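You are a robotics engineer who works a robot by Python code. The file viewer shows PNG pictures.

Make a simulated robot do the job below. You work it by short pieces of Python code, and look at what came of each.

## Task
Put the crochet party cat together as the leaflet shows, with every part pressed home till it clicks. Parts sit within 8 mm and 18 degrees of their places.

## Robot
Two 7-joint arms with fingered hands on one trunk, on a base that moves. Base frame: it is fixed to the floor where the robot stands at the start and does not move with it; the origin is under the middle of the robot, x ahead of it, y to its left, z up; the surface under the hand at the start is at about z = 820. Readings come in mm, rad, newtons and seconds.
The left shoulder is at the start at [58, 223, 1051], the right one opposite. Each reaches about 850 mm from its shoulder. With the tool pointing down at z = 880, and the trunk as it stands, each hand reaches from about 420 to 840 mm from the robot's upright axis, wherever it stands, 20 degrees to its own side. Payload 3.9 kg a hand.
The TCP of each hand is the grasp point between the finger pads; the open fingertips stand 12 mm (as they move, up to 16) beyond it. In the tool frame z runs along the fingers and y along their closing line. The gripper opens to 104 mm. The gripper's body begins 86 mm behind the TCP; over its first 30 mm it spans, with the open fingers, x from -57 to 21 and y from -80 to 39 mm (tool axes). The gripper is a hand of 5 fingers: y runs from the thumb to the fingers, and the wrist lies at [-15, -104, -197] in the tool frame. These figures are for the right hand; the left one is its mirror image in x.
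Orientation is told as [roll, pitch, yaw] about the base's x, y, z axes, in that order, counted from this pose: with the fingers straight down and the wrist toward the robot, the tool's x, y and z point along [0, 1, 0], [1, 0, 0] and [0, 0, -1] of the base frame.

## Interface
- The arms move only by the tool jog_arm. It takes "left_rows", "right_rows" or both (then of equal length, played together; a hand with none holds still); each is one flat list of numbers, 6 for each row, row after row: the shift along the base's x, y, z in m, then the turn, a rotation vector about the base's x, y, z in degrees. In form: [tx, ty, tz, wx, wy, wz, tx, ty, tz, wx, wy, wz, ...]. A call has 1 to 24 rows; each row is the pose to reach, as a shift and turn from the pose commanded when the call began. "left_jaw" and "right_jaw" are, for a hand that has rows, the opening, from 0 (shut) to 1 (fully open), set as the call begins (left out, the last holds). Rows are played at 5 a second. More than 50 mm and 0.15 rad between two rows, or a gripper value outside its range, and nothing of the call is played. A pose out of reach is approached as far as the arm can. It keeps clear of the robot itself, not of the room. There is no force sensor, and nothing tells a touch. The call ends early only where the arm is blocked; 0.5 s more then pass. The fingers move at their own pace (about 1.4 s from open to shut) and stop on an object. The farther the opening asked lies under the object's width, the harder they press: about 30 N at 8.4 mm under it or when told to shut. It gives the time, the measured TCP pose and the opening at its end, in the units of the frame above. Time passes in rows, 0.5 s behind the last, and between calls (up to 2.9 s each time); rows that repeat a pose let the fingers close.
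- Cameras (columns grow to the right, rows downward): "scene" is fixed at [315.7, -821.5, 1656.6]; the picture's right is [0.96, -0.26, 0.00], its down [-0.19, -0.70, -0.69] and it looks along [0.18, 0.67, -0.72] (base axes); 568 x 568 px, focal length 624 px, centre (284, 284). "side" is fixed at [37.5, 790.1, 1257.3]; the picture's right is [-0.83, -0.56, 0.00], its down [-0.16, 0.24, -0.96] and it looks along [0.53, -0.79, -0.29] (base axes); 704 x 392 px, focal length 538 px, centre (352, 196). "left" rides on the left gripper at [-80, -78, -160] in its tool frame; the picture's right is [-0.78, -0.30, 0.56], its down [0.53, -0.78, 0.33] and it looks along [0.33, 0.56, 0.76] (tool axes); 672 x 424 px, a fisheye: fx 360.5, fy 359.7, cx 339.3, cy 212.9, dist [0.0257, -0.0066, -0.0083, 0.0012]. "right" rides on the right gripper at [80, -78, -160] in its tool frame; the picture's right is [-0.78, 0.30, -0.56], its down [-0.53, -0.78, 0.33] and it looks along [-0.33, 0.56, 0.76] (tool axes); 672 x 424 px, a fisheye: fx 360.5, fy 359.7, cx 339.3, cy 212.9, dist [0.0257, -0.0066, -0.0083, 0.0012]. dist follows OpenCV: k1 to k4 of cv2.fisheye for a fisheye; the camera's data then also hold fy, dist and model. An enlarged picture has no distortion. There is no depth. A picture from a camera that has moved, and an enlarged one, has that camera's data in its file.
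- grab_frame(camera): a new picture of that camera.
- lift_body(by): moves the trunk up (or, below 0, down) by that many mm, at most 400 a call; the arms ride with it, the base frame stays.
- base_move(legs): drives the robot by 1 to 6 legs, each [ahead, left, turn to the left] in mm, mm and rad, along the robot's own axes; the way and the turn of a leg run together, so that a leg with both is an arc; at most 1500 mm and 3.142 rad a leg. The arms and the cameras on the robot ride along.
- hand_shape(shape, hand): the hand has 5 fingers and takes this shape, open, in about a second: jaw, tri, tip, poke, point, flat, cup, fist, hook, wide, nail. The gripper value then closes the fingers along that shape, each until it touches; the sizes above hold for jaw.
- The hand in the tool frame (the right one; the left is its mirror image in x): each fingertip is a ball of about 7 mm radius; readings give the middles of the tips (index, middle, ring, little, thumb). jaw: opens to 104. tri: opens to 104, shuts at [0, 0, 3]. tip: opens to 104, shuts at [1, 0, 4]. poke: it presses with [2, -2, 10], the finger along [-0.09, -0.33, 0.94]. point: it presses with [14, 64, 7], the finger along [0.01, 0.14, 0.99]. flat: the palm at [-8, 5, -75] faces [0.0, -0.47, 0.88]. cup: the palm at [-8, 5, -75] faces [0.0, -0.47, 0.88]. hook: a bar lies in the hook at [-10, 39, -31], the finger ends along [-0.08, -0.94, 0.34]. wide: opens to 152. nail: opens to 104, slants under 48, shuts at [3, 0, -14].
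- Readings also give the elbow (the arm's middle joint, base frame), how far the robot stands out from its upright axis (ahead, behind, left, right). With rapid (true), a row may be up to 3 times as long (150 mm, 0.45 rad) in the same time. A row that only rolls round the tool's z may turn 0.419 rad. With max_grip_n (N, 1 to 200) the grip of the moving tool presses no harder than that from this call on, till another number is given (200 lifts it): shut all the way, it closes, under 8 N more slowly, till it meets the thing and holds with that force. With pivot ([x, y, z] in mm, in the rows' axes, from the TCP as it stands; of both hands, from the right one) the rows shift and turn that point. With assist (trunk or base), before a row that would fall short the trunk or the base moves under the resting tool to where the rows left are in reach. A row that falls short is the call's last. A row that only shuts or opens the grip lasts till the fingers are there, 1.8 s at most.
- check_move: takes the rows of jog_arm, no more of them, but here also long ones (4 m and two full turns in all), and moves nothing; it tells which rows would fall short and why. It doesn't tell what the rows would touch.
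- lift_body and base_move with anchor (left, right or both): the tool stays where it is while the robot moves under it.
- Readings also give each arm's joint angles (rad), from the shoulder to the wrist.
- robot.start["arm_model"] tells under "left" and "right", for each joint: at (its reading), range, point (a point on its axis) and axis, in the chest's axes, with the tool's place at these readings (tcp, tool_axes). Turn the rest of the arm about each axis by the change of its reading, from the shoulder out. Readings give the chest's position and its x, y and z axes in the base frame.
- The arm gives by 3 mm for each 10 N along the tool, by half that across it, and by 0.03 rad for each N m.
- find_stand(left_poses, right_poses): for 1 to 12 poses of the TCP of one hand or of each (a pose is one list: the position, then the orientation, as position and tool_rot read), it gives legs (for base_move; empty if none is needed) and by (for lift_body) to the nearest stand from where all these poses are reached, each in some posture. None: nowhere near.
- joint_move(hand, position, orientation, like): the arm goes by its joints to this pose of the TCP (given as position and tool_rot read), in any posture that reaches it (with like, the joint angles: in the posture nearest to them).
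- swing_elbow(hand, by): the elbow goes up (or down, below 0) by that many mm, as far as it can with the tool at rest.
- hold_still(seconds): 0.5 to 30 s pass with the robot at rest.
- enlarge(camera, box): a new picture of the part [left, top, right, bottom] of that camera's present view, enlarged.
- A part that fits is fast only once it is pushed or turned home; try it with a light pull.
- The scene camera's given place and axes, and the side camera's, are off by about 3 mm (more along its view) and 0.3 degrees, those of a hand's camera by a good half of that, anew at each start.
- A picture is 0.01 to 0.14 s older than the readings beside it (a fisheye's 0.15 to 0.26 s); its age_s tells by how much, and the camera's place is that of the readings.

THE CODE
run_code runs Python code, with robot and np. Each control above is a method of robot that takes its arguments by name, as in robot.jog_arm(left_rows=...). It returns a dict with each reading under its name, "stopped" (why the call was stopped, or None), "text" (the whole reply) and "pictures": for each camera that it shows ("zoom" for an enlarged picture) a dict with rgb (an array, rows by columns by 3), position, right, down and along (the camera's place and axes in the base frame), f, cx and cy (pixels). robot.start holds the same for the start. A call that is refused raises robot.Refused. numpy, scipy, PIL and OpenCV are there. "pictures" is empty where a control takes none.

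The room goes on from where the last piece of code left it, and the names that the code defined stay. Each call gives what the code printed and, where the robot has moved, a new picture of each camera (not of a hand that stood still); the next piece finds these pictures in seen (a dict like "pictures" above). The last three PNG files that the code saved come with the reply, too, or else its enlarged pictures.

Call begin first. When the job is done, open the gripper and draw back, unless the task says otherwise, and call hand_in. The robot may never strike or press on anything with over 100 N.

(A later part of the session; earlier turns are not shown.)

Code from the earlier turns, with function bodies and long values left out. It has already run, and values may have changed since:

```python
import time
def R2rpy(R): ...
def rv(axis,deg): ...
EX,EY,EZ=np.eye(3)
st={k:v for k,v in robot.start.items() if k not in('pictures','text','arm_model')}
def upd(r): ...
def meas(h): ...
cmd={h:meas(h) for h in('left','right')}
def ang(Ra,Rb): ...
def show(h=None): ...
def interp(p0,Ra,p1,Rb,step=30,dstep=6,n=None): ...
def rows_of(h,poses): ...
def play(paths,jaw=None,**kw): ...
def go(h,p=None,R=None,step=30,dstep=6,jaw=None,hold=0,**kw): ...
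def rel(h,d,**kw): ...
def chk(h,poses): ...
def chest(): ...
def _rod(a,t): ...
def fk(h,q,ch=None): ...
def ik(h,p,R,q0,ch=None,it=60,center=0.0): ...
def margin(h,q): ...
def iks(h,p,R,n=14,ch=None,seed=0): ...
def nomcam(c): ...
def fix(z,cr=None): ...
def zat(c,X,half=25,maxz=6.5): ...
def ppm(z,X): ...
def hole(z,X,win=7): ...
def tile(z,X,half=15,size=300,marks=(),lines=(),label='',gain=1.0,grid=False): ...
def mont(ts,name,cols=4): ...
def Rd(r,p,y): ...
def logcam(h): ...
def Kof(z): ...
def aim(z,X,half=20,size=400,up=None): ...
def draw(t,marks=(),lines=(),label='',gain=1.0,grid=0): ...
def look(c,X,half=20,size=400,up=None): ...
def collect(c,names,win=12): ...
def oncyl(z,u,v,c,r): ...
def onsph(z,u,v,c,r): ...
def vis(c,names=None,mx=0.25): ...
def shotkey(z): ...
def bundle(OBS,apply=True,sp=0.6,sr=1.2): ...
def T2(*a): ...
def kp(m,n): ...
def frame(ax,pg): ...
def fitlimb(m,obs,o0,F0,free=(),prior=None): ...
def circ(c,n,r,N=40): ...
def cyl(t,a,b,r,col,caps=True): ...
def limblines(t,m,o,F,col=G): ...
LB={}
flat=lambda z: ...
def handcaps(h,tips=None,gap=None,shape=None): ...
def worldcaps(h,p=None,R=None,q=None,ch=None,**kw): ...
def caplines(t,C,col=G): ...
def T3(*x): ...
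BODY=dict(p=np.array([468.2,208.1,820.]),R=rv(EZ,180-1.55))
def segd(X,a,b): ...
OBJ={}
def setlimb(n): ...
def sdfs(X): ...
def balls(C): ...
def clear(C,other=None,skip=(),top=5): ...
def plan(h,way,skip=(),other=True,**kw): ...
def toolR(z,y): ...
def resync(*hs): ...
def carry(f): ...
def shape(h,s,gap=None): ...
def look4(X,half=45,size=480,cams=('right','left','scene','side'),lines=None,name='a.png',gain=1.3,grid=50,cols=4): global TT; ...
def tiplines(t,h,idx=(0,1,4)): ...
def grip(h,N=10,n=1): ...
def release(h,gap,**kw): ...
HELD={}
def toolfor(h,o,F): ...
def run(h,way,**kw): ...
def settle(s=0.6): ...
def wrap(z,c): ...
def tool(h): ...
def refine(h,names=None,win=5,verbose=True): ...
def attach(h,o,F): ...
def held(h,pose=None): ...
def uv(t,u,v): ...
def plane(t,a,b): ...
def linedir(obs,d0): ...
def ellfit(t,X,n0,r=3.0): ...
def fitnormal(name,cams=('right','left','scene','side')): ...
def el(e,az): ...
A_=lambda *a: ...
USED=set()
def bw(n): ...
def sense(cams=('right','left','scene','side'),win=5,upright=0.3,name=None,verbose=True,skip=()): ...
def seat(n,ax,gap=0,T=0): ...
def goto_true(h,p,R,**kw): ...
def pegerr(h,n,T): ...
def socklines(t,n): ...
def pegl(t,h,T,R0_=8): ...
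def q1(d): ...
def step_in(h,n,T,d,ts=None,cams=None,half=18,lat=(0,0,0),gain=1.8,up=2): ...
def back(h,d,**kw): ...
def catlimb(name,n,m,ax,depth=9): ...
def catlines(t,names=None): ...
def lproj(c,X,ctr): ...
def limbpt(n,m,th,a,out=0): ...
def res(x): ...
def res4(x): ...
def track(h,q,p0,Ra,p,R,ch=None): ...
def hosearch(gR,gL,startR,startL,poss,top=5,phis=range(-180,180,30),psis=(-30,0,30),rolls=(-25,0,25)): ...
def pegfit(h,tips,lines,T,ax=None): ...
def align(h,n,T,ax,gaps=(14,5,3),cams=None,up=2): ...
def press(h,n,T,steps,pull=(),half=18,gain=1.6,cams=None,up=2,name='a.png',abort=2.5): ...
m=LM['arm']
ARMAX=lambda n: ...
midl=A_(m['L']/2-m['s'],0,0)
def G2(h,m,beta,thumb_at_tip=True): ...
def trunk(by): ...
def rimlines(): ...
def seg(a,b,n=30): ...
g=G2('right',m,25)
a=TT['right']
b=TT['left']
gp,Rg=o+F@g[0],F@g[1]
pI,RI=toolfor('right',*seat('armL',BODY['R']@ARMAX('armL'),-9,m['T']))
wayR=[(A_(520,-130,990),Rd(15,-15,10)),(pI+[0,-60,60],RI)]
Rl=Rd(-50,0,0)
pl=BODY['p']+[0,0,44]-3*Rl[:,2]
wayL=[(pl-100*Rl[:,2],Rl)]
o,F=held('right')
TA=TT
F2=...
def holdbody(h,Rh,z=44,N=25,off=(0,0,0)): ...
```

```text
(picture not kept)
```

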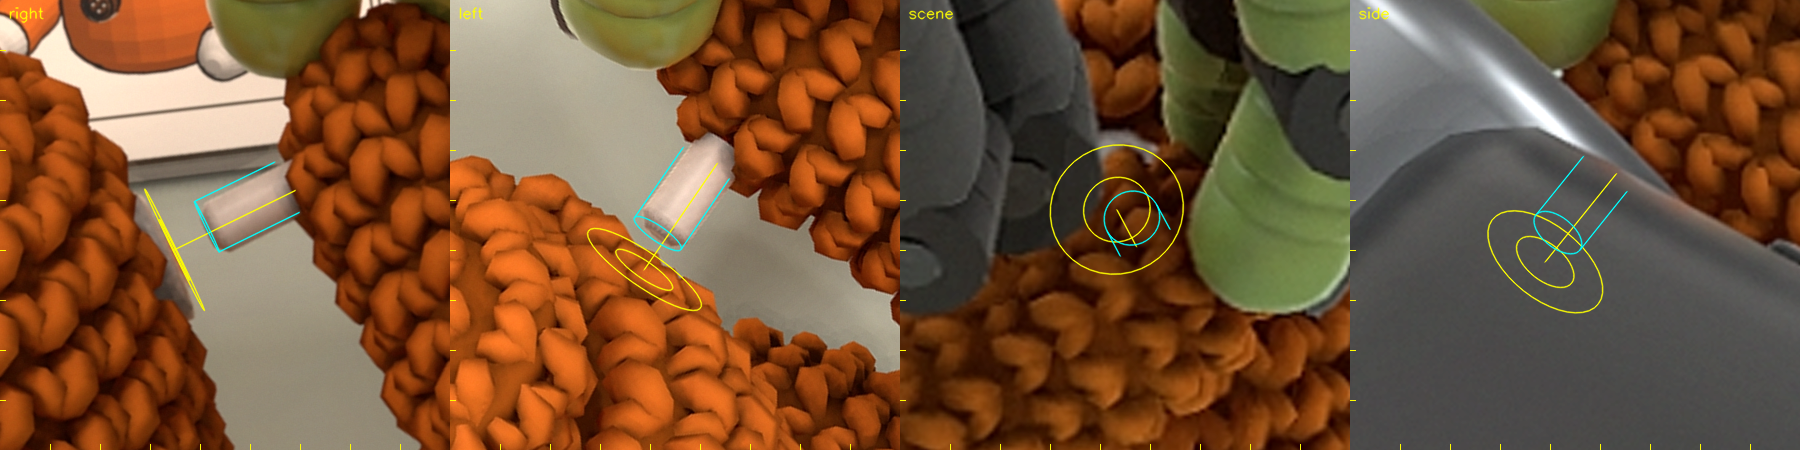

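```python
press('right','armL',m['T'],[2,2.5,3,3,2,2,1.5,1.5,1],pull=[4,3.5,2.5,1.5])
```

```text
gap 3.51 lateral [0.86 0.05 0.12] angle 0.0 ax in body [ 0.87  0.17 -0.45]
cmd 1.5  gap 1.96  lat 0.7  socket moved -0.17  ang 0.3
cmd -1.0  gap -1.06  lat 0.4  socket moved -0.33  ang 0.2
cmd -4.0  gap -2.24  lat 0.3  socket moved 0.17  ang 0.1
cmd -7.0  gap -5.39  lat 0.3  socket moved 0.08  ang 0.2
cmd -9.0  gap -7.28  lat 0.3  socket moved 0.36  ang 0.1
cmd -11.0  gap -8.20  lat 0.7  socket moved 0.47  ang 0.1
cmd -12.5  gap -9.48  lat 1.3  socket moved 1.02  ang 0.4
cmd -14.0  gap -9.52  lat 1.4  socket moved 2.34  ang 0.6
cmd -15.0  gap -9.75  lat 1.3  socket moved 2.63  ang 0.8
cmd -11.0  gap -8.99  lat 1.2  socket moved 2.39  ang 1.4
cmd -7.5  gap -8.41  lat 1.0  socket moved -0.18  ang 1.4
cmd -5.0  gap -7.98  lat 1.1  socket moved -2.03  ang 0.8
cmd -3.5  gap -7.91  lat 1.3  socket moved -2.44  ang 0.9
at 344 s; pictures: scene, right, left, side, z.png, a.png
```

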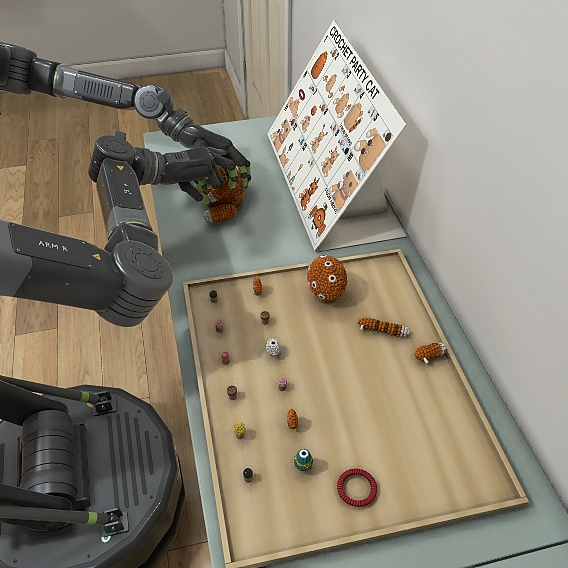

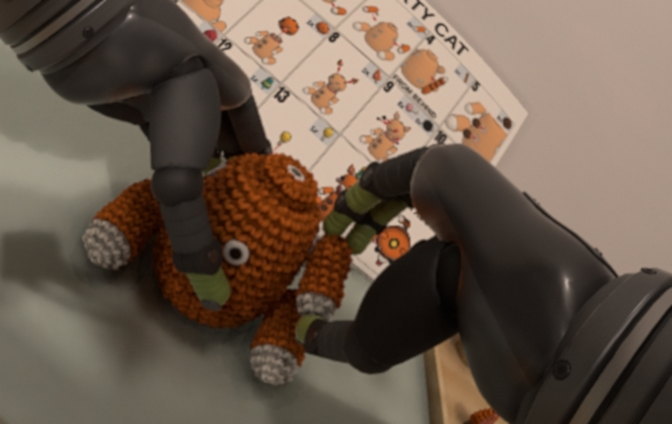

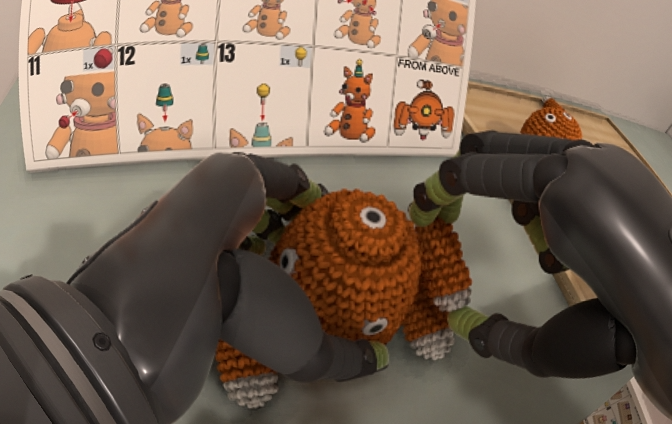

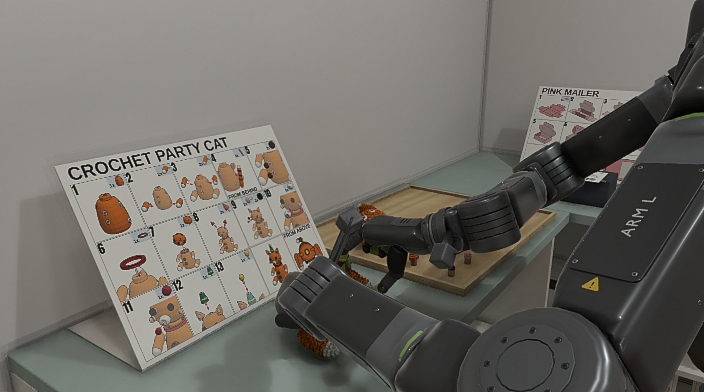

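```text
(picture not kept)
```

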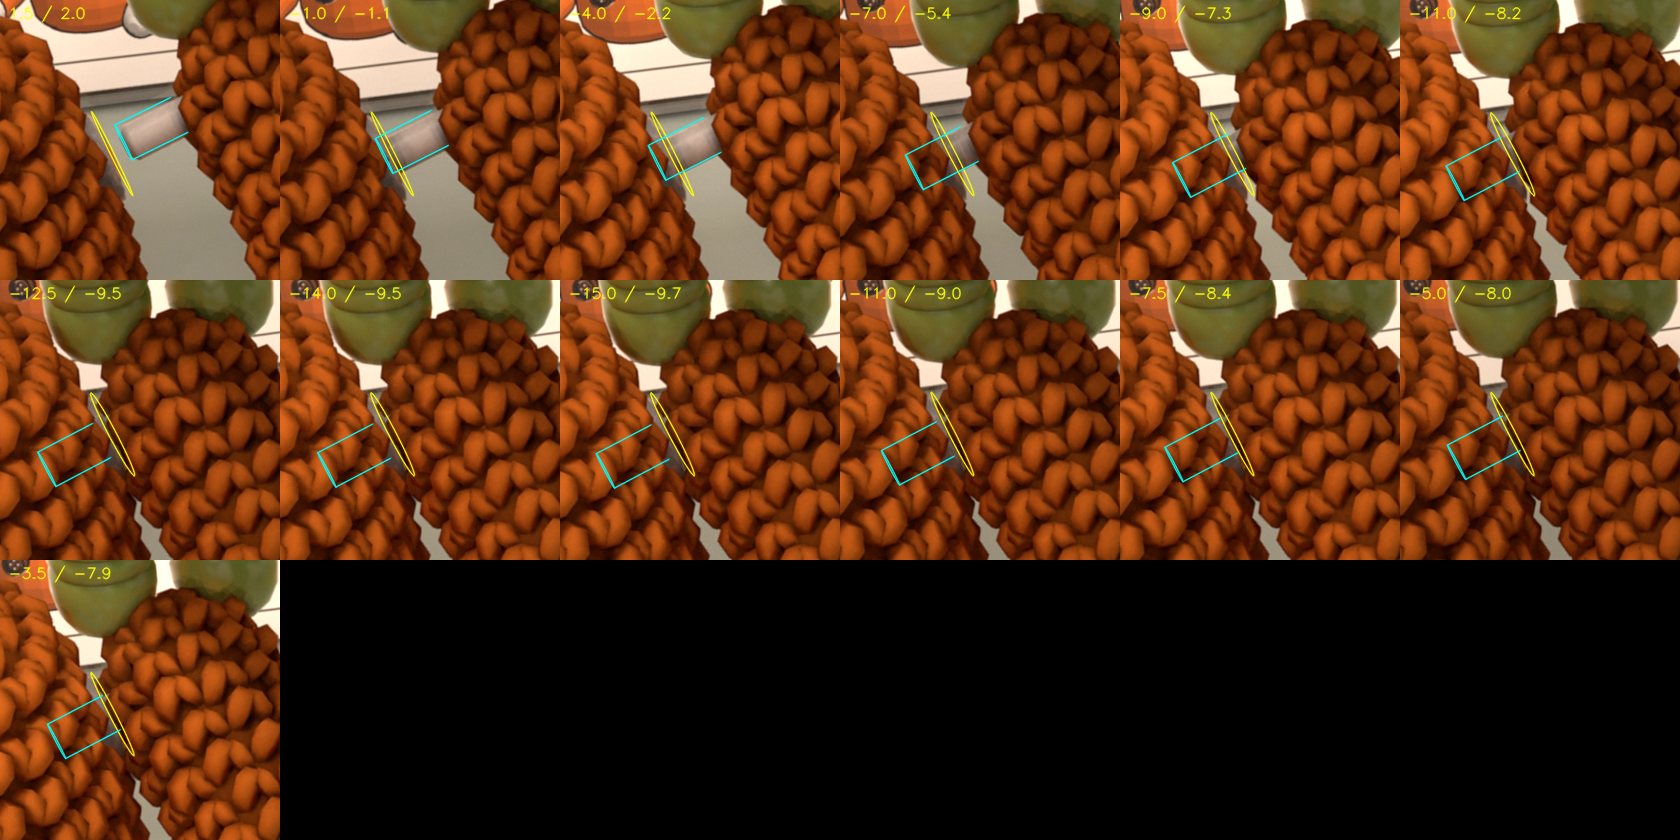

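```python
rel('right',-bw('armL')[1]*5,step=2);release('right',68);rel('right',bw('armL')[1]*6,step=3);back('right',60,step=12);USED.add('armL');catlimb('armL','armL',m,ARMAX('armL'))
release('left',104);back('left',110,step=15)
run('left',[(A_(470,370,1020),Rd(-45,0,0))]);run('right',[(A_(480,0,1020),Rd(10,-15,0)),(A_(560,-250,1000),Rd(0,-20,0))]);shape('right','tip',38);shape('left','tri',72)
trunk(-70);sense()
o,F=LB['arm1'];o=A_(o[0],o[1],839.3);F=frame(F[:,0]*[1,1,0],F[:,1]*[1,1,0]);LB['arm1']=(o,F);setlimb('arm1')
Rr_=toolR(A_(np.sin(np.radians(30)),0,np.cos(np.radians(30))),EY);gR=(midl-3.2*Rr_[:,2]+[0,0.8,0],Rr_)
gp,Rg=o+F@gR[0],F@gR[1];print(np.degrees(R2rpy(Rg)))
way=[(gp+[-25,0,70],Rg),(gp,Rg)];qg=plan('right',way)
gL=G2('left',m,45)
for g_ in(18,36):
    Cr=[(a+2000,b+2000,r,n) for a,b,r,n in worldcaps('right',*gR,gap=g_,shape='tip')];Cl=[(a+2000,b+2000,r,n) for a,b,r,n in worldcaps('left',*gL,gap=44,shape='tri')]
    print(g_,[x for x in clear(Cl,Cr,top=40) if x[1]=='OTHER'])
look4(BODY['p']+BODY['R']@[15,30,50],65,500,cams=('scene','left'),lines=catlines);
```

```text
[ -11.2    1.1 1148.1] [-265.0, 126.0] [ 468.6  370.  1006.8] [ 559.9 -250.3  987.3]
seen left:neck left:armR left:btnU scene:neck +10 static
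body [468.37 207.76 820.09] rpy [ -0.03  -0.01 179.66] moved [ 1.33  3.02  0.25  0.13 -0.78  0.14] {'right': [0.66, -0.44, 0.72], 'left': [0.38, 1.84, -0.35]}
[ 30.     0.   -87.25]
right [ 691.51 -284.77  912.07] ik True mg 0.37 [(52.5, 'rim', 'elbow'), (54.8, 'arm1', 't0'), (59.9, 'tail', 't4'), (61.3, 'table', 'elbow')]
right [ 716.51 -284.77  842.07] ik True mg 0.44 [(4.8, 'arm1', 'f1'), (5.4, 'tray', 't0'), (11.4, 'table', 't0'), (14.1, 'tail', 'th')]
every row is in reach
18 [(1.1, 'OTHER', 't1')]
36 [(1.1, 'OTHER', 't1')]
at 367 s; pictures: scene, right, left, side, z.png, a.png
```

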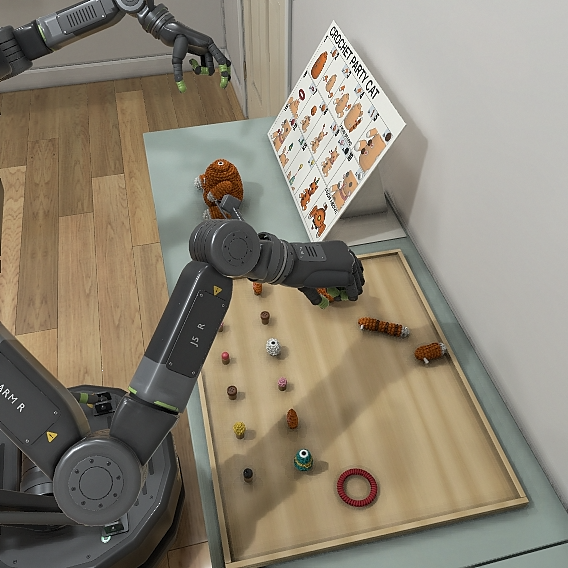

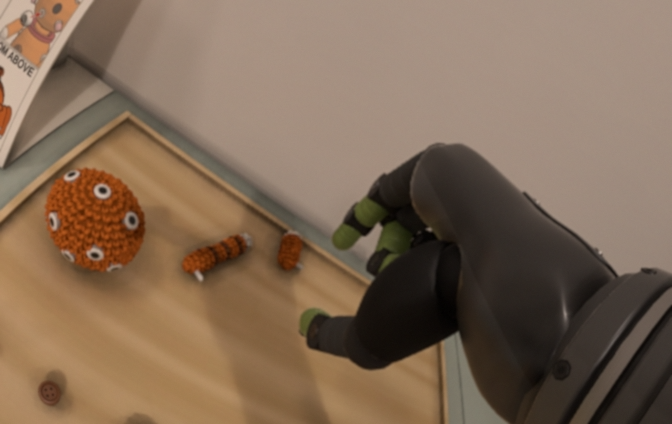

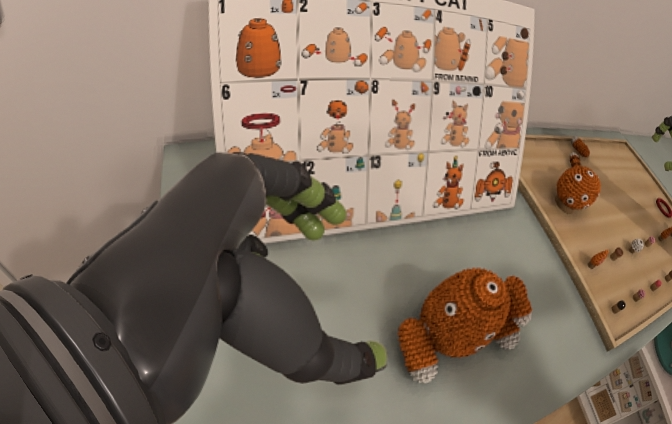

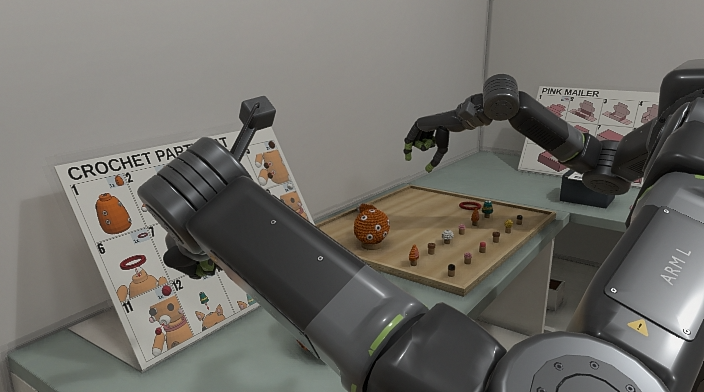

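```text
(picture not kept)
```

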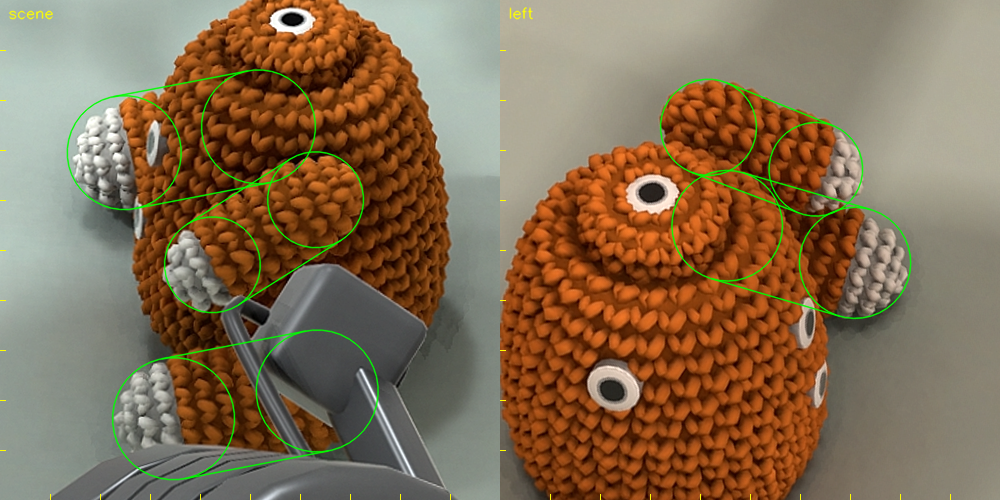

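```python
upd(robot.swing_elbow(hand='right',by=70));settle();print(st['right_elbow'])
Rr_=toolR(A_(np.sin(np.radians(21)),0,np.cos(np.radians(21))),EY);gR=(midl-3.2*Rr_[:,2]+[1,0.8,0],Rr_)
gp,Rg=o+F@gR[0],F@gR[1]
way=[(gp+[-20,0,60],Rg),(gp,Rg)];qg=plan('right',way)
for g_ in(18,36):
    Cr=[(a+2000,b+2000,r,n) for a,b,r,n in worldcaps('right',*gR,gap=g_,shape='tip')];Cl=[(a+2000,b+2000,r,n) for a,b,r,n in worldcaps('left',*gL,gap=44,shape='tri')]
    print(g_,[x for x in clear(Cl,Cr,top=40) if x[1]=='OTHER'])
run('right',way[:1]);settle();refine('right');show('right');print(st['right_elbow'])
look4(o+F[:,0]*15,40,450,lines=lambda t:limblines(t,m,o,F));
```

```text
[199.5, -484.9, 1053.9]
right [ 697.96 -284.7   902.29] ik True mg 0.32 [(45.1, 'arm1', 't0'), (50.8, 'tail', 't4'), (59.6, 'wall', 'cam'), (65.2, 'tray', 't0')]
right [ 717.96 -284.7   842.29] ik True mg 0.42 [(5.2, 'tray', 't0'), (5.6, 'arm1', 't4'), (11.2, 'table', 't0'), (15.0, 'rim', 't0')]
every row is in reach
18 [(5.0, 'OTHER', 't1')]
36 [(5.0, 'OTHER', 't1')]
right p [ 698.1 -284.6  900.3] err [ 0.14  0.1  -1.99] rerr [0.1  0.21 0.22] gap 37.2 q [ 1.22  0.26 -0.81  0.9   0.12 -1.66  1.94]
[328.4, -291.4, 1034.5]
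at 373 s; pictures: scene, right, side, a.png
```

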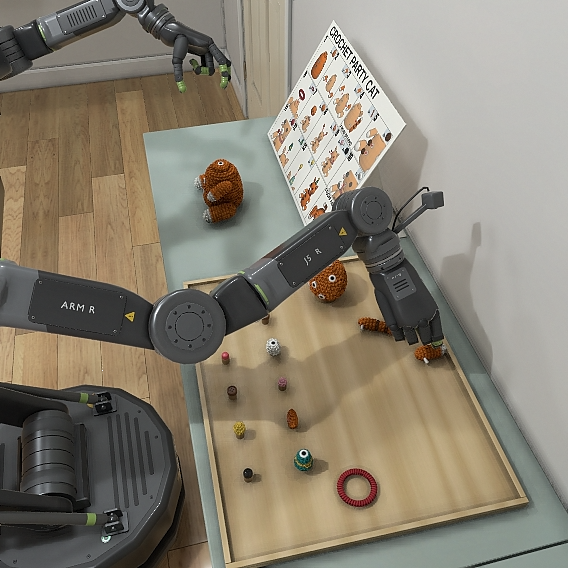

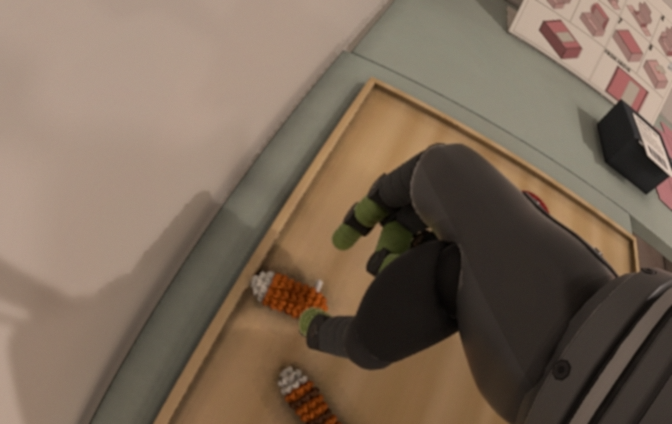

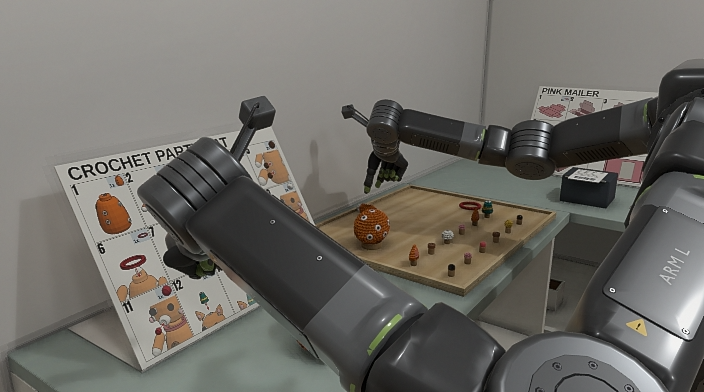

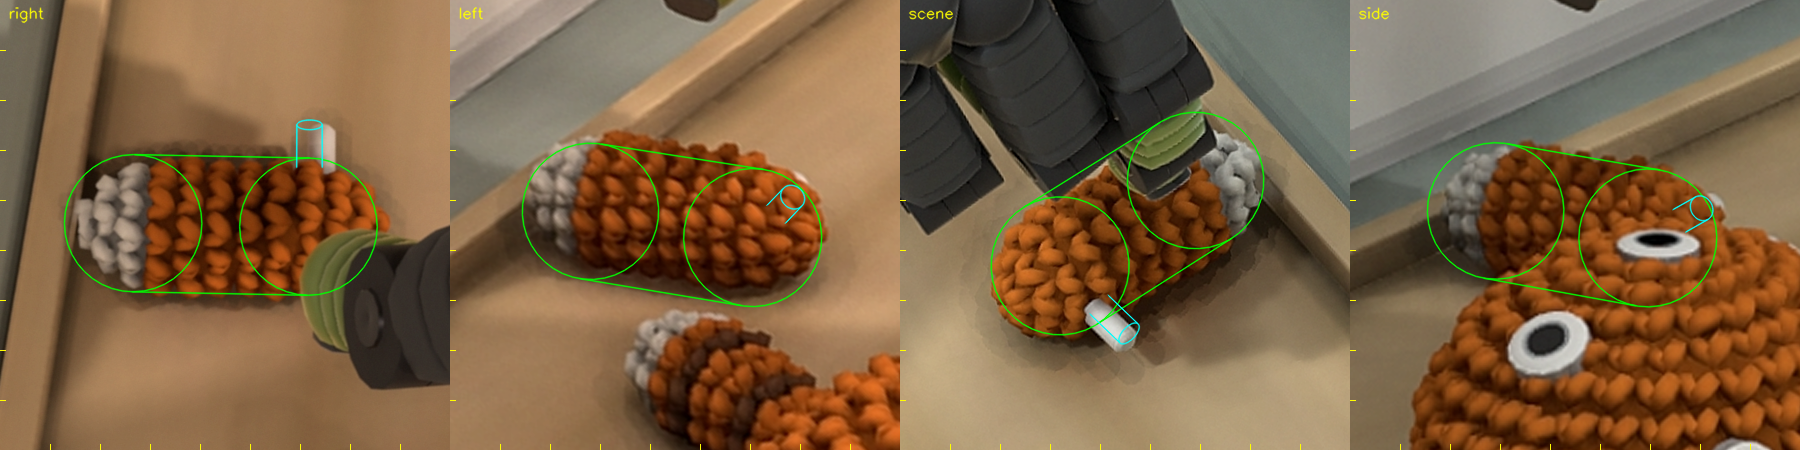

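```python
o=o+[-2.2,-0.8,0.4];gp,Rg=o+F@gR[0],F@gR[1]
goto_true('right',gp+[-5,0,18],Rg,step=15);settle();refine('right',[]);goto_true('right',gp,Rg,step=6);settle();refine('right',[]);print(tool('right')[0]-gp,st['right_elbow'])
grip('right',14);settle();attach('right',o,F);del OBJ['arm1']
rel('right',[-4,0,25],step=8);run('right',[(A_(600,-250,990),Rd(30,0,-50))]);settle()
look4(held('right')[0]+held('right')[1][:,0]*15,40,400,cams=('right','scene','side'),lines=lambda t:limblines(t,m,*held('right')));
sR=(*cmd['right'],np.array(st['right_joint angles']));sL=(*cmd['left'],np.array(st['left_joint angles']))
HO=hosearch(gR,gL,sR,sL,[(520,30,1080),(560,30,1050)])
```

```text
[-0.75  0.24  0.52] [330.0, -262.6, 1029.5]
right gap 15.8 [[1.0, 12.9, 4.5], [-9.5, -2.9, -56.0], [-24.6, -7.5, -63.4], [-35.5, -6.9, -68.9], [0.6, -17.5, 3.5]]
6.33 ((520, 30, 1080), 0, 30, 25) R [ -92.   70. -152.] [ 1.66 -0.05 -1.45  0.23  2.4  -2.01  1.75] L [  37.  -18. -128.] [ 1.17  0.36 -0.5   1.39  1.8  -1.55 -1.48]
6.68 ((560, 30, 1050), -120, -30, -25) R [ 78. -17. -48.] [ 0.82  0.21 -1.    1.94 -0.56 -1.28  2.25] L [ 164.   53. -114.] [ 1.05  0.38 -0.67  1.    2.28 -1.48  1.92]
6.73 ((520, 30, 1080), 0, 30, 0) R [ -37.   59. -101.] [ 1.69 -0.02 -1.15  0.52  1.8  -2.01  1.97] L [  63.  -26. -137.] [ 0.9   0.34 -0.3   1.49  1.91 -1.39 -1.83]
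6.79 ((520, 30, 1080), -120, -30, -25) R [ 78. -17. -48.] [ 0.87  0.21 -1.04  2.09 -0.52 -1.45  2.21] L [ 164.   53. -114.] [ 0.99  0.48 -0.66  1.29  2.31 -1.36  2.06]
6.93 ((560, 30, 1050), -120, 0, -25) R [ 78. -17. -18.] [ 0.72  0.36 -0.71  1.92  0.16 -0.63  1.75] L [164.  53. -84.] [ 0.76  0.58 -0.64  1.66  1.99 -0.72  2.29]
at 384 s; pictures: scene, right, side, a.png
```

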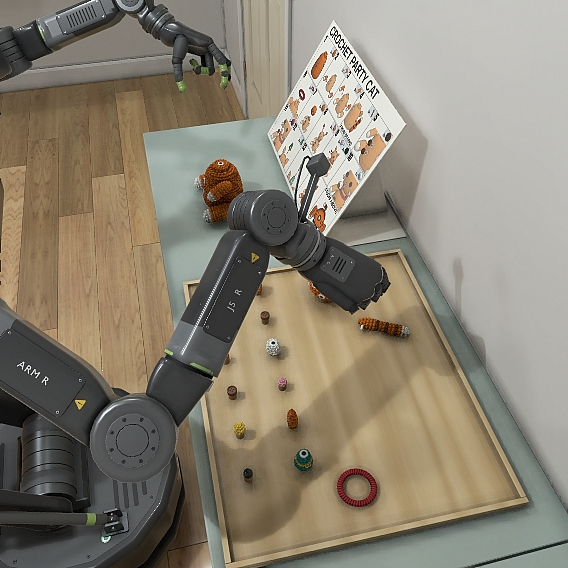

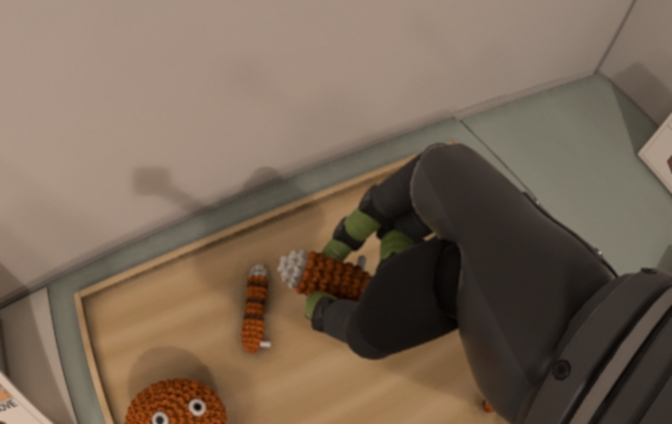

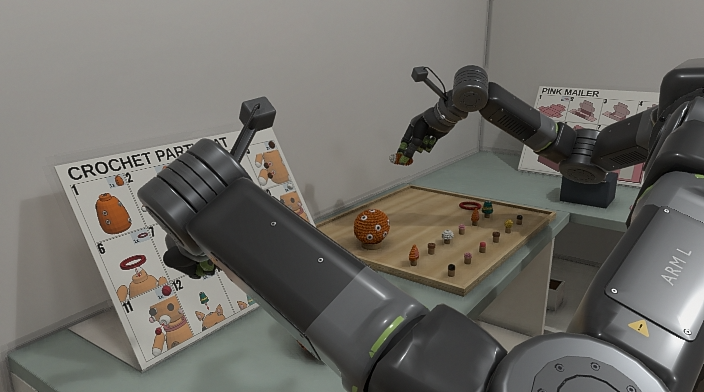

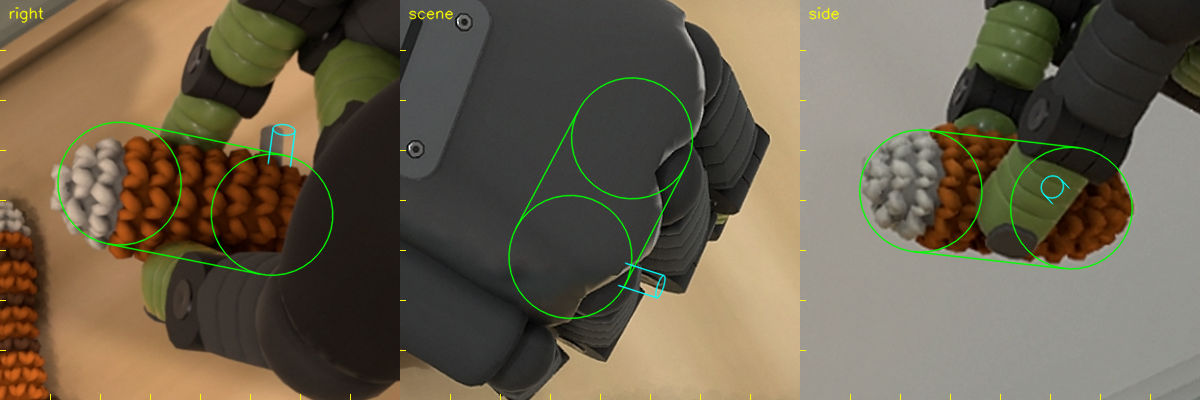

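```python
mids=[(A_(540,-180,1060),Rd(0,-35,0)),(A_(500,-90,1080),Rd(0,-60,50))]
q=np.array(st['right_joint angles']);q=track('right',q,*cmd['right'],*mids[0])[0];q,ok,mg=track('right',q,*mids[0],*mids[1]);print(q,ok,mg)
HO=hosearch(gR,gL,(*mids[1],q),sL,[(520,30,1080),(500,30,1130)],rolls=(-25,0,25))
```

```text
[ 0.95  1.05 -0.96  2.09  0.31 -0.05  0.98] True 0.24427559254377096
5.21 ((500, 30, 1130), 90, -30, 0) R [-90. -20. 174.] [ 1.28  0.39 -1.06  1.11 -0.27  1.45  0.43] L [-90. -62. -54.] [ 1.25 -0.02 -0.29  0.38  2.44 -1.98 -0.72]
5.70 ((500, 30, 1130), 120, -30, 0) R [-107.  -46. -176.] [ 1.01  0.34 -0.87  1.23 -0.09  1.28  0.6 ] L [-104.  -33.  -44.] [ 0.95  0.13 -0.32  0.98  2.43 -1.53 -0.11]
6.13 ((500, 30, 1130), 120, -30, 25) R [-131.  -29. -161.] [ 0.98  0.04 -0.65  0.87 -0.16  1.71  0.34] L [-77. -24. -57.] [ 1.14  0.24 -0.46  0.97  2.23 -1.61 -0.09]
6.14 ((500, 30, 1130), 120, -30, -25) R [-70. -55. 155.] [ 1.29  0.58 -1.23  1.42  0.04  1.    0.85] L [-134.  -35.  -26.] [ 0.76 -0.04 -0.19  1.02  2.58 -1.44 -0.12]
6.14 ((500, 30, 1130), 90, -30, -25) R [-64. -28. 164.] [ 1.55  0.46 -1.4   1.14 -0.16  1.39  0.75] L [-144.  -62.   -6.] [ 1.06 -0.14 -0.12  0.48  2.62 -1.89 -0.68]
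at 384 s; pictures: none, as the robot has not moved
```

```python
gL=G2('left',m,30)
t0=time.time()
HO=hosearch(gR,gL,(*mids[1],q),sL,[(520,0,1180),(560,0,1100),(520,-100,1150),(520,100,1150)],rolls=(-40,-20,0,20,40),psis=(-25,0,25),top=6);print(time.time()-t0)
```

```text
2.99 ((520, 0, 1180), 90, -25, 0) R [-90. -32. 173.] [ 1.33  0.44 -1.05  1.1  -0.12  1.41  0.63] L [-90. -52. -43.] [ 1.12  0.05 -0.28  0.84  2.36 -1.55 -0.48]
3.50 ((520, 0, 1180), -180, 0, -20) R [ 86. -58.   3.] [ 1.23  0.72 -1.17  1.72  0.67  0.43  1.37] L [-135.   29.  -25.] [ 0.83  0.55 -0.64  1.92  1.49 -0.39  2.03]
3.55 ((520, 100, 1150), -150, 25, -40) R [ 62. -30.  30.] [ 2.02  0.45 -2.06  1.57  1.02  0.43  1.74] L [-172.   35.  -36.] [ 0.86  0.94 -0.98  2.12  2.18  0.31  1.95]
3.63 ((520, 0, 1180), 120, -25, 20) R [-133.  -46. -154.] [ 0.98  0.19 -0.67  1.1   0.    1.41  0.66] L [-79. -18. -44.] [ 1.17  0.27 -0.46  1.17  2.11 -1.34  0.19]
3.64 ((520, 100, 1150), -120, 25, -40) R [60. -7. 11.] [ 1.61  0.49 -1.29  1.72  1.24 -0.63  1.5 ] L [159.  39. -73.] [ 0.77  0.93 -0.72  2.05  2.13 -0.15  2.51]
3.69 ((520, 0, 1180), 90, -25, 20) R [-111.  -24. -177.] [ 1.18  0.27 -0.8   0.97 -0.19  1.57  0.4 ] L [-64. -43. -63.] [ 1.29  0.13 -0.41  0.8   2.22 -1.63 -0.44]
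18.081568479537964
at 384 s; pictures: none, as the robot has not moved
```

```python
_,Fx,rr,kk=HO[1];oH=A_(*kk[0])
pR,RR=toolfor('right',oH,Fx);pL,RL=oH+Fx@gL[0],Fx@gL[1]
wayR=[(A_(540,-180,1100),Rd(20,-35,0)),(pR,RR)];qR=plan('right',wayR)
CR=worldcaps('right',pR,RR,qR);wayL=[(A_(490,220,1150),Rd(-80,0,-10)),(pL-110*RL[:,2],RL),(pL-50*RL[:,2],RL),(pL,RL)];plan('left',wayL,other=CR,gap=72,shape='tri')
run('right',wayR);print(st['right_elbow']);run('left',wayL[:2]);print(st['left_elbow']);run('left',wayL[2:3]);settle(1);show()
refine('right');refine('left')
look4(held('right')[0]+held('right')[1][:,0]*15,42,lines=lambda t:limblines(t,m,*held('right')));
```

```text
right [ 540. -180. 1100.] ik True mg 0.34 [(121.8, 'rim', 'elbow'), (127.7, 'head', 't4'), (131.3, 'table', 'elbow'), (133.0, 'tray', 'elbow')]
right [ 507.42    2.34 1188.35] ik True mg 0.35 [(152.4, 'rim', 'elbow'), (159.3, 'table', 'elbow'), (162.4, 'tray', 'elbow'), (176.7, 'eye2', 'elbow')]
every row is in reach
left [ 490.  220. 1150.] ik True mg 0.81 [(156.1, 'body', 't1'), (169.0, 'table', 'elbow'), (170.7, 'leaflet', 'f1'), (173.9, 'cat_legR', 't1')]
left [ 509.49   94.38 1116.44] ik True mg 0.66 [(80.4, 'body', 'wr'), (95.2, 'OTHER', 't4'), (104.4, 'cat_armL', 'palm'), (108.9, 'table', 'fore')]
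left [ 509.49   47.11 1153.4 ] ik True mg 0.61 [(44.6, 'OTHER', 't4'), (85.0, 'body', 'wr'), (105.4, 'table', 'elbow'), (117.9, 'cat_armL', 'palm')]
left [ 509.49    7.73 1184.2 ] ik True mg 0.59 [(14.5, 'OTHER', 't1'), (108.8, 'table', 'elbow'), (114.6, 'body', 'wr'), (136.2, 'cat_armL', 'wr')]
every row is in reach
[275.2, -434.9, 1106.2]
[166.2, 411.7, 921.1]
left p [ 510.2   47.8 1154.6] err [0.71 0.69 1.2 ] rerr [ 0.13 -0.08  0.25] gap 71.1 q [ 0.74  0.66 -0.6   1.92  1.86 -0.37  1.67]
right p [ 507.2    0.7 1187.7] err [-0.22 -1.64 -0.65] rerr [0.21 0.19 0.23] gap 16.0 q [ 1.45  0.76 -1.48  1.72  1.03  0.58  1.11]
refine left ['headtop', 'hearR', 'heyeR', 'hchkR'] dx [-0.37 -0.34 -0.05 -0.27  0.03 -0.87] res [0.13 0.1  0.05 0.14]
at 395 s; pictures: scene, right, left, side, a.png
```

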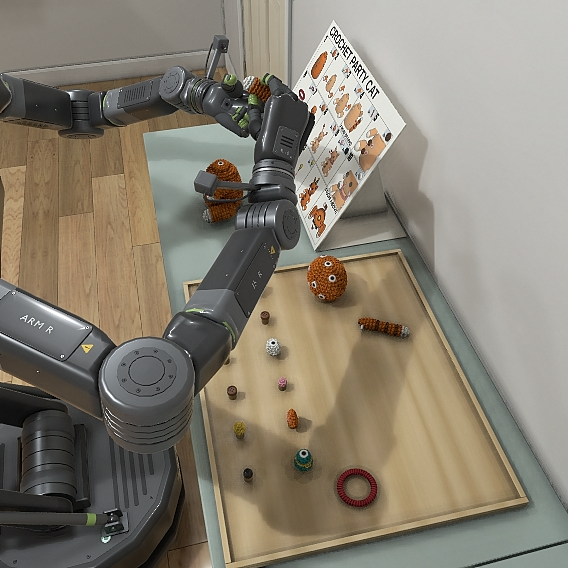

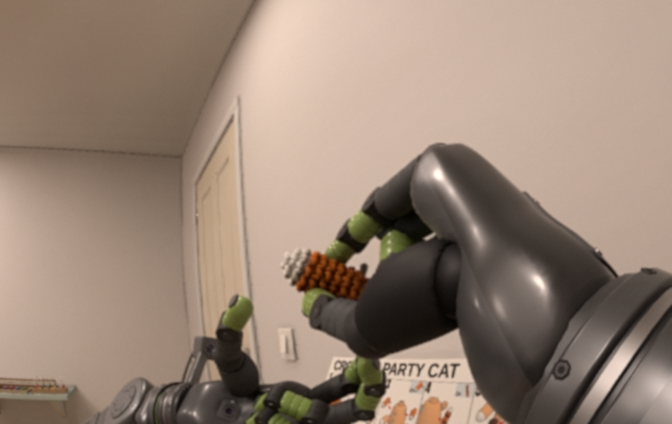

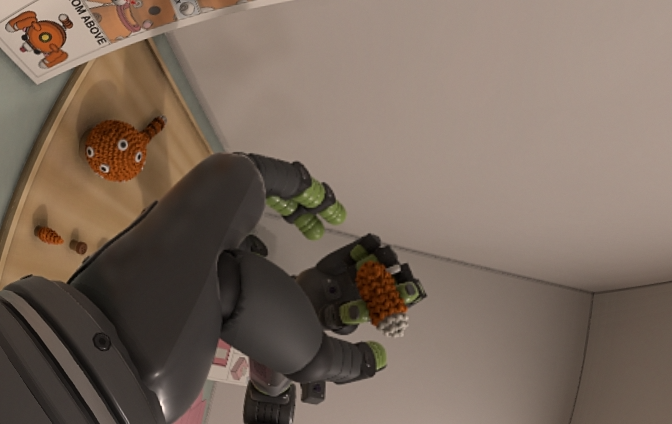

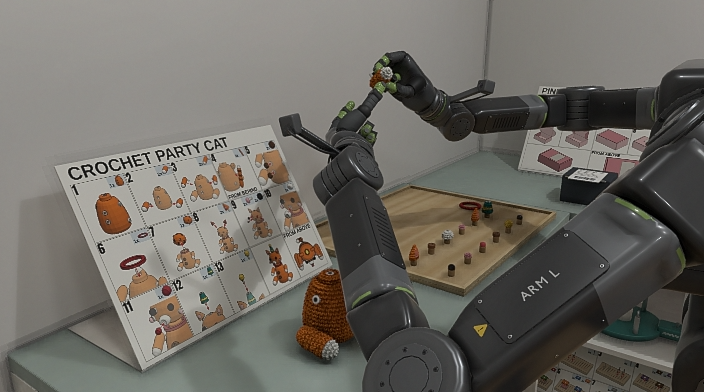

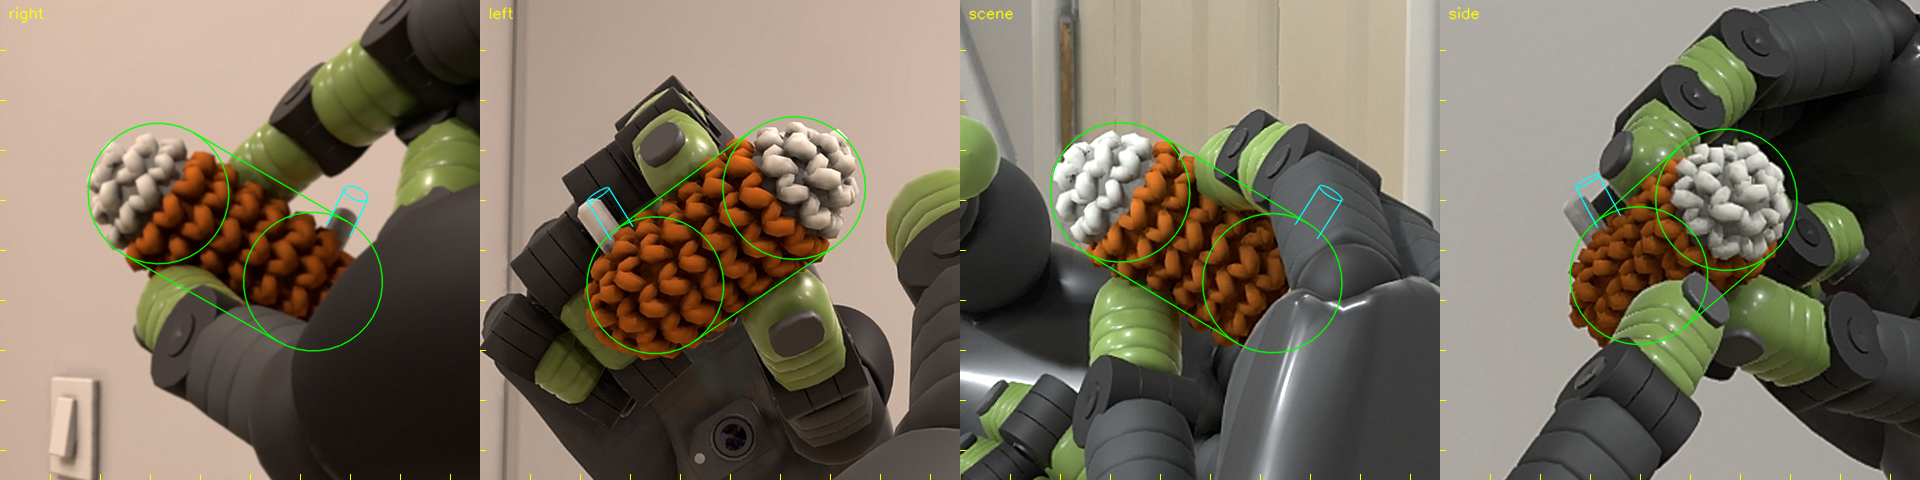

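```python
a,b,c,d=TT['right'],TT['left'],TT['scene'],TT['side']
o,F=fitlimb(m,[(a,'tip',346,213),(b,'tip',588,207),(d,'tip',1573,207),(a,'A',310,293),(a,'B',154,203),(b,'A',652,290),(b,'B',797,190),(c,'A',1270,288),(c,'B',1117,197),(d,'A',1634,281),(d,'B',1727,202)],*held('right'))
print(ang(F,held('right')[1]));attach('right',o,F)
gL=G2('left',m,34);pL,RL=o+F@gL[0],F@gL[1]
plan('left',[(pL-20*RL[:,2],RL),(pL,RL)])
goto_true('left',pL-20*RL[:,2],RL,step=10,dstep=4);settle();refine('left');goto_true('left',pL,RL,step=5);settle();refine('left');print(tool('left')[0]-pL,st['left_elbow'])
print(clear(worldcaps('left'),worldcaps('right')))
look4(o+F[:,0]*15,48,lines=lambda t:limblines(t,m,o,F)+tiplines(t,'left'));
```

```text
o [ 519.55   -0.79 1177.96] ax [-0.78  0.35  0.51] pg [0.6  0.2  0.78] maxres 1.08 {}
11.407733114718889
left [ 504.64   19.09 1167.46] ik True mg 0.40 [(28.2, 'OTHER', 't4'), (77.7, 'table', 'elbow'), (102.8, 'body', 'wr'), (123.4, 'cat_armL', 'wr')]
left [ 508.51    6.13 1182.19] ik True mg 0.38 [(15.6, 'OTHER', 't1'), (66.6, 'table', 'elbow'), (115.7, 'body', 'fore'), (130.6, 'cat_armL', 'fore')]
every row is in reach
refine left ['headtop', 'muz', 'hearR', 'heyeR', 'hchkR'] dx [-0.63 -1.   -0.65  0.88 -0.68 -1.01] res [0.1  0.16 0.1  0.01 0.1 ]
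refine left ['headtop', 'muz', 'hearR', 'heyeR', 'hchkR'] dx [-1.13 -1.02 -0.48  0.55  0.03 -1.53] res [0.11 0.16 0.05 0.04 0.09]
[-0.5  -0.8   1.09] [209.6, 315.7, 889.7]
[(14.4, 'OTHER', 'f2'), (65.9, 'table', 'elbow'), (117.5, 'body', 'fore'), (131.4, 'cat_armL', 'fore'), (138.5, 'cat_legR', 'fore')]
at 400 s; pictures: scene, left, side, a.png
```

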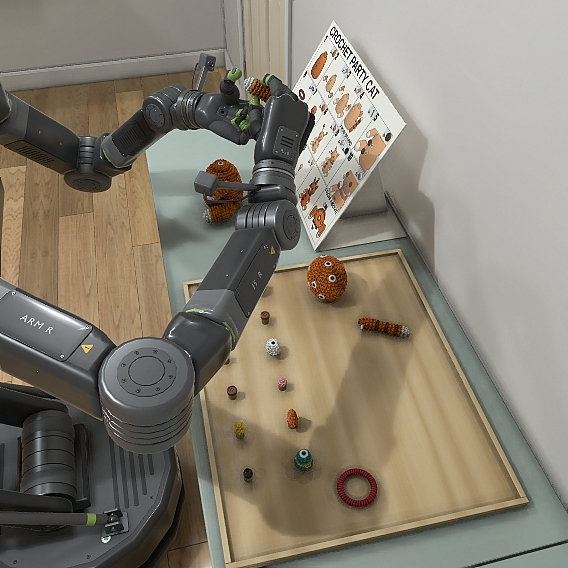

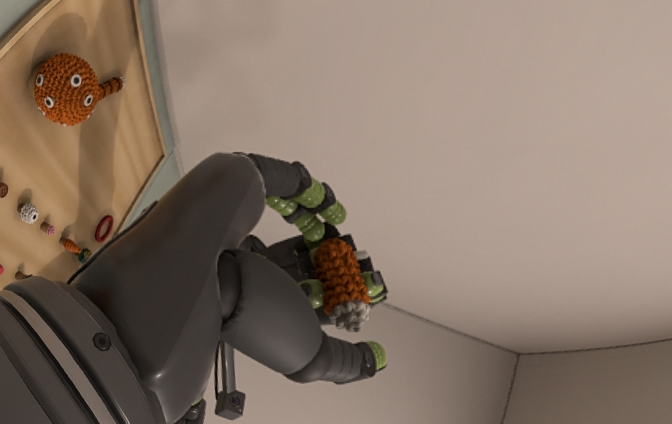

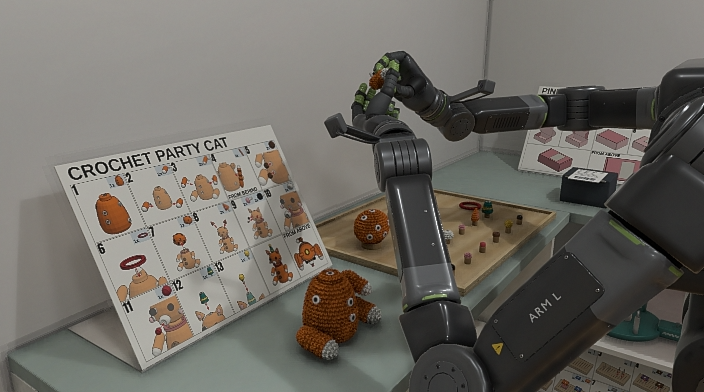

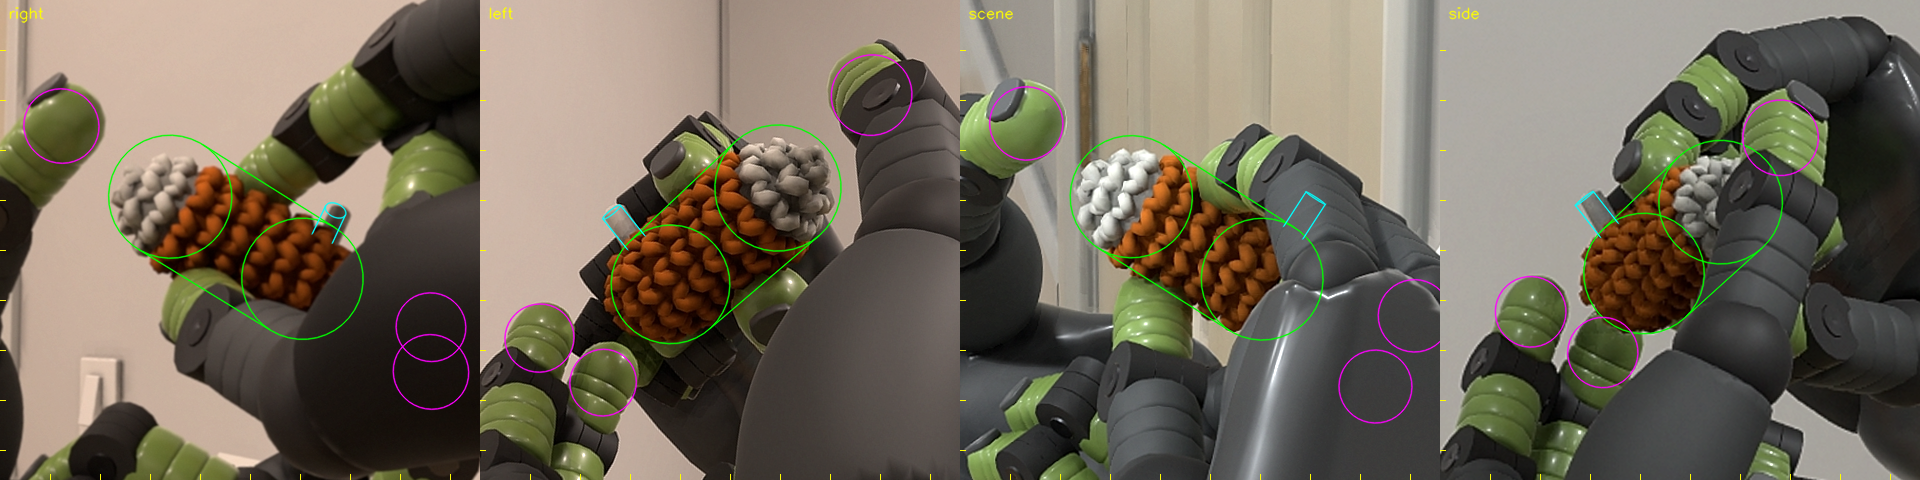

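```python
rel('left',-2*RL[:,1]+[0.3,0.5,-0.7]);grip('left',10);settle();refine('left');attach('left',o,F)
release('right',36);grip('left',22);back('right',40,step=8);back('right',70);settle()
pI,RI=toolfor('left',*seat('armR',BODY['R']@ARMAX('armR'),-9,m['T']));print(np.degrees(R2rpy(RI)))
wayL=[(A_(490,220,1150),Rd(-80,0,-10)),(A_(460,320,1030),RI),(pI+[0,50,55],RI)];qL=plan('left',wayL+[(pI,RI)])
Rr=Rd(48,0,0);pr=BODY['p']+[0,0,44]-3*Rr[:,2];CL=worldcaps('left',pI,RI,qL)
wayR=[(A_(480,-40,1080),Rd(48,-10,0)),(pr-110*Rr[:,2],Rr)];plan('right',wayR+[(pr,Rr)],other=CL,gap=104,shape='jaw')
for rl in(35,42,55):
    R_=Rd(rl,0,0)
    for gg in(104,76): print(rl,gg,clear(worldcaps('right',BODY['p']+[0,0,44]-3*R_[:,2],R_,gap=gg,shape='jaw'),CL,top=4))
```

```text
left gap 46.8 [[-9.2, 30.5, 4.7], [8.6, 30.8, 4.2], [25.0, -6.9, -63.7], [37.1, -4.9, -70.2], [0.1, -31.6, 2.9]]
refine left ['headtop', 'muz', 'hearR', 'heyeR', 'hchkR'] dx [-1.48 -0.75 -0.46  0.75  0.34 -1.87] res [0.09 0.14 0.06 0.03 0.06]
left gap 42.0 [[-9.4, 27.6, 4.3], [8.9, 29.7, 3.6], [24.1, -4.3, -64.1], [36.7, -4.6, -69.4], [-0.1, -31.1, 3.0]]
[-10.35 -27.01 -11.78]
left [ 490.  220. 1150.] ik True mg 0.48 [(86.1, 'table', 'elbow'), (107.7, 'OTHER', 't1'), (122.3, 'body', 'fore'), (142.0, 'cat_armL', 'wr')]
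left [ 460.  320. 1030.] ik True mg 0.31 [(132.7, 'body', 't4'), (157.9, 'cat_legR', 't4'), (181.2, 'cat_armL', 't4'), (185.0, 'table', 't4')]
left [453.71 306.   947.35] ik True mg 0.30 [(70.0, 'body', 't0'), (77.5, 'cat_legR', 't4'), (102.3, 'table', 't4'), (122.5, 'cat_armL', 't0')]
left [453.71 256.   892.35] ik True mg 0.28 [(-3.1, 'body', 't0'), (13.2, 'cat_legR', 't4'), (47.3, 'table', 't4'), (59.0, 'cat_armL', 't0')]
every row is in reach
right [ 480.  -40. 1080.] ik True mg 0.35 [(157.6, 'head', 't3'), (182.3, 'leaflet', 't2'), (183.4, 'rim', 'elbow'), (187.6, 'ear2', 'wr')]
right [468.37 123.78 939.7 ] ik True mg 0.35 [(50.6, 'cat_armL', 't4'), (71.6, 'body', 't0'), (80.1, 'cat_legL', 't4'), (84.4, 'rim', 'elbow')]
right [468.37 205.53 866.1 ] ik True mg 0.53 [(1.4, 'cat_armL', 'th'), (9.1, 'body', 'th'), (16.7, 'table', 't3'), (29.5, 'cat_legL', 'f3')]
every row is in reach
35 104 [(8.9, 'body', 'th'), (10.8, 'cat_armL', 'palm'), (23.0, 'table', 't2'), (38.5, 'cat_legL', 'th')]
35 76 [(-3.1, 'body', 't4'), (7.5, 'cat_armL', 'th'), (23.0, 'table', 't2'), (26.1, 'cat_legL', 't3')]
42 104 [(5.8, 'cat_armL', 'th'), (9.0, 'body', 'th'), (20.1, 'table', 't2'), (34.2, 'cat_legL', 'f3')]
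42 76 [(-3.3, 'body', 't1'), (2.2, 'cat_armL', 'th'), (20.1, 'table', 't2'), (25.7, 'cat_legL', 't3')]
55 104 [(-3.2, 'cat_armL', 'th'), (9.3, 'body', 'th'), (11.7, 'table', 't3'), (24.3, 'cat_legL', 'palm')]
55 76 [(-7.0, 'cat_armL', 'th'), (-3.8, 'body', 't1'), (11.7, 'table', 't3'), (24.3, 'cat_legL', 'palm')]
at 411 s; pictures: scene, right, left, side, 2336_zoom.png, 2337_zoom.png, 2338_zoom.png
```

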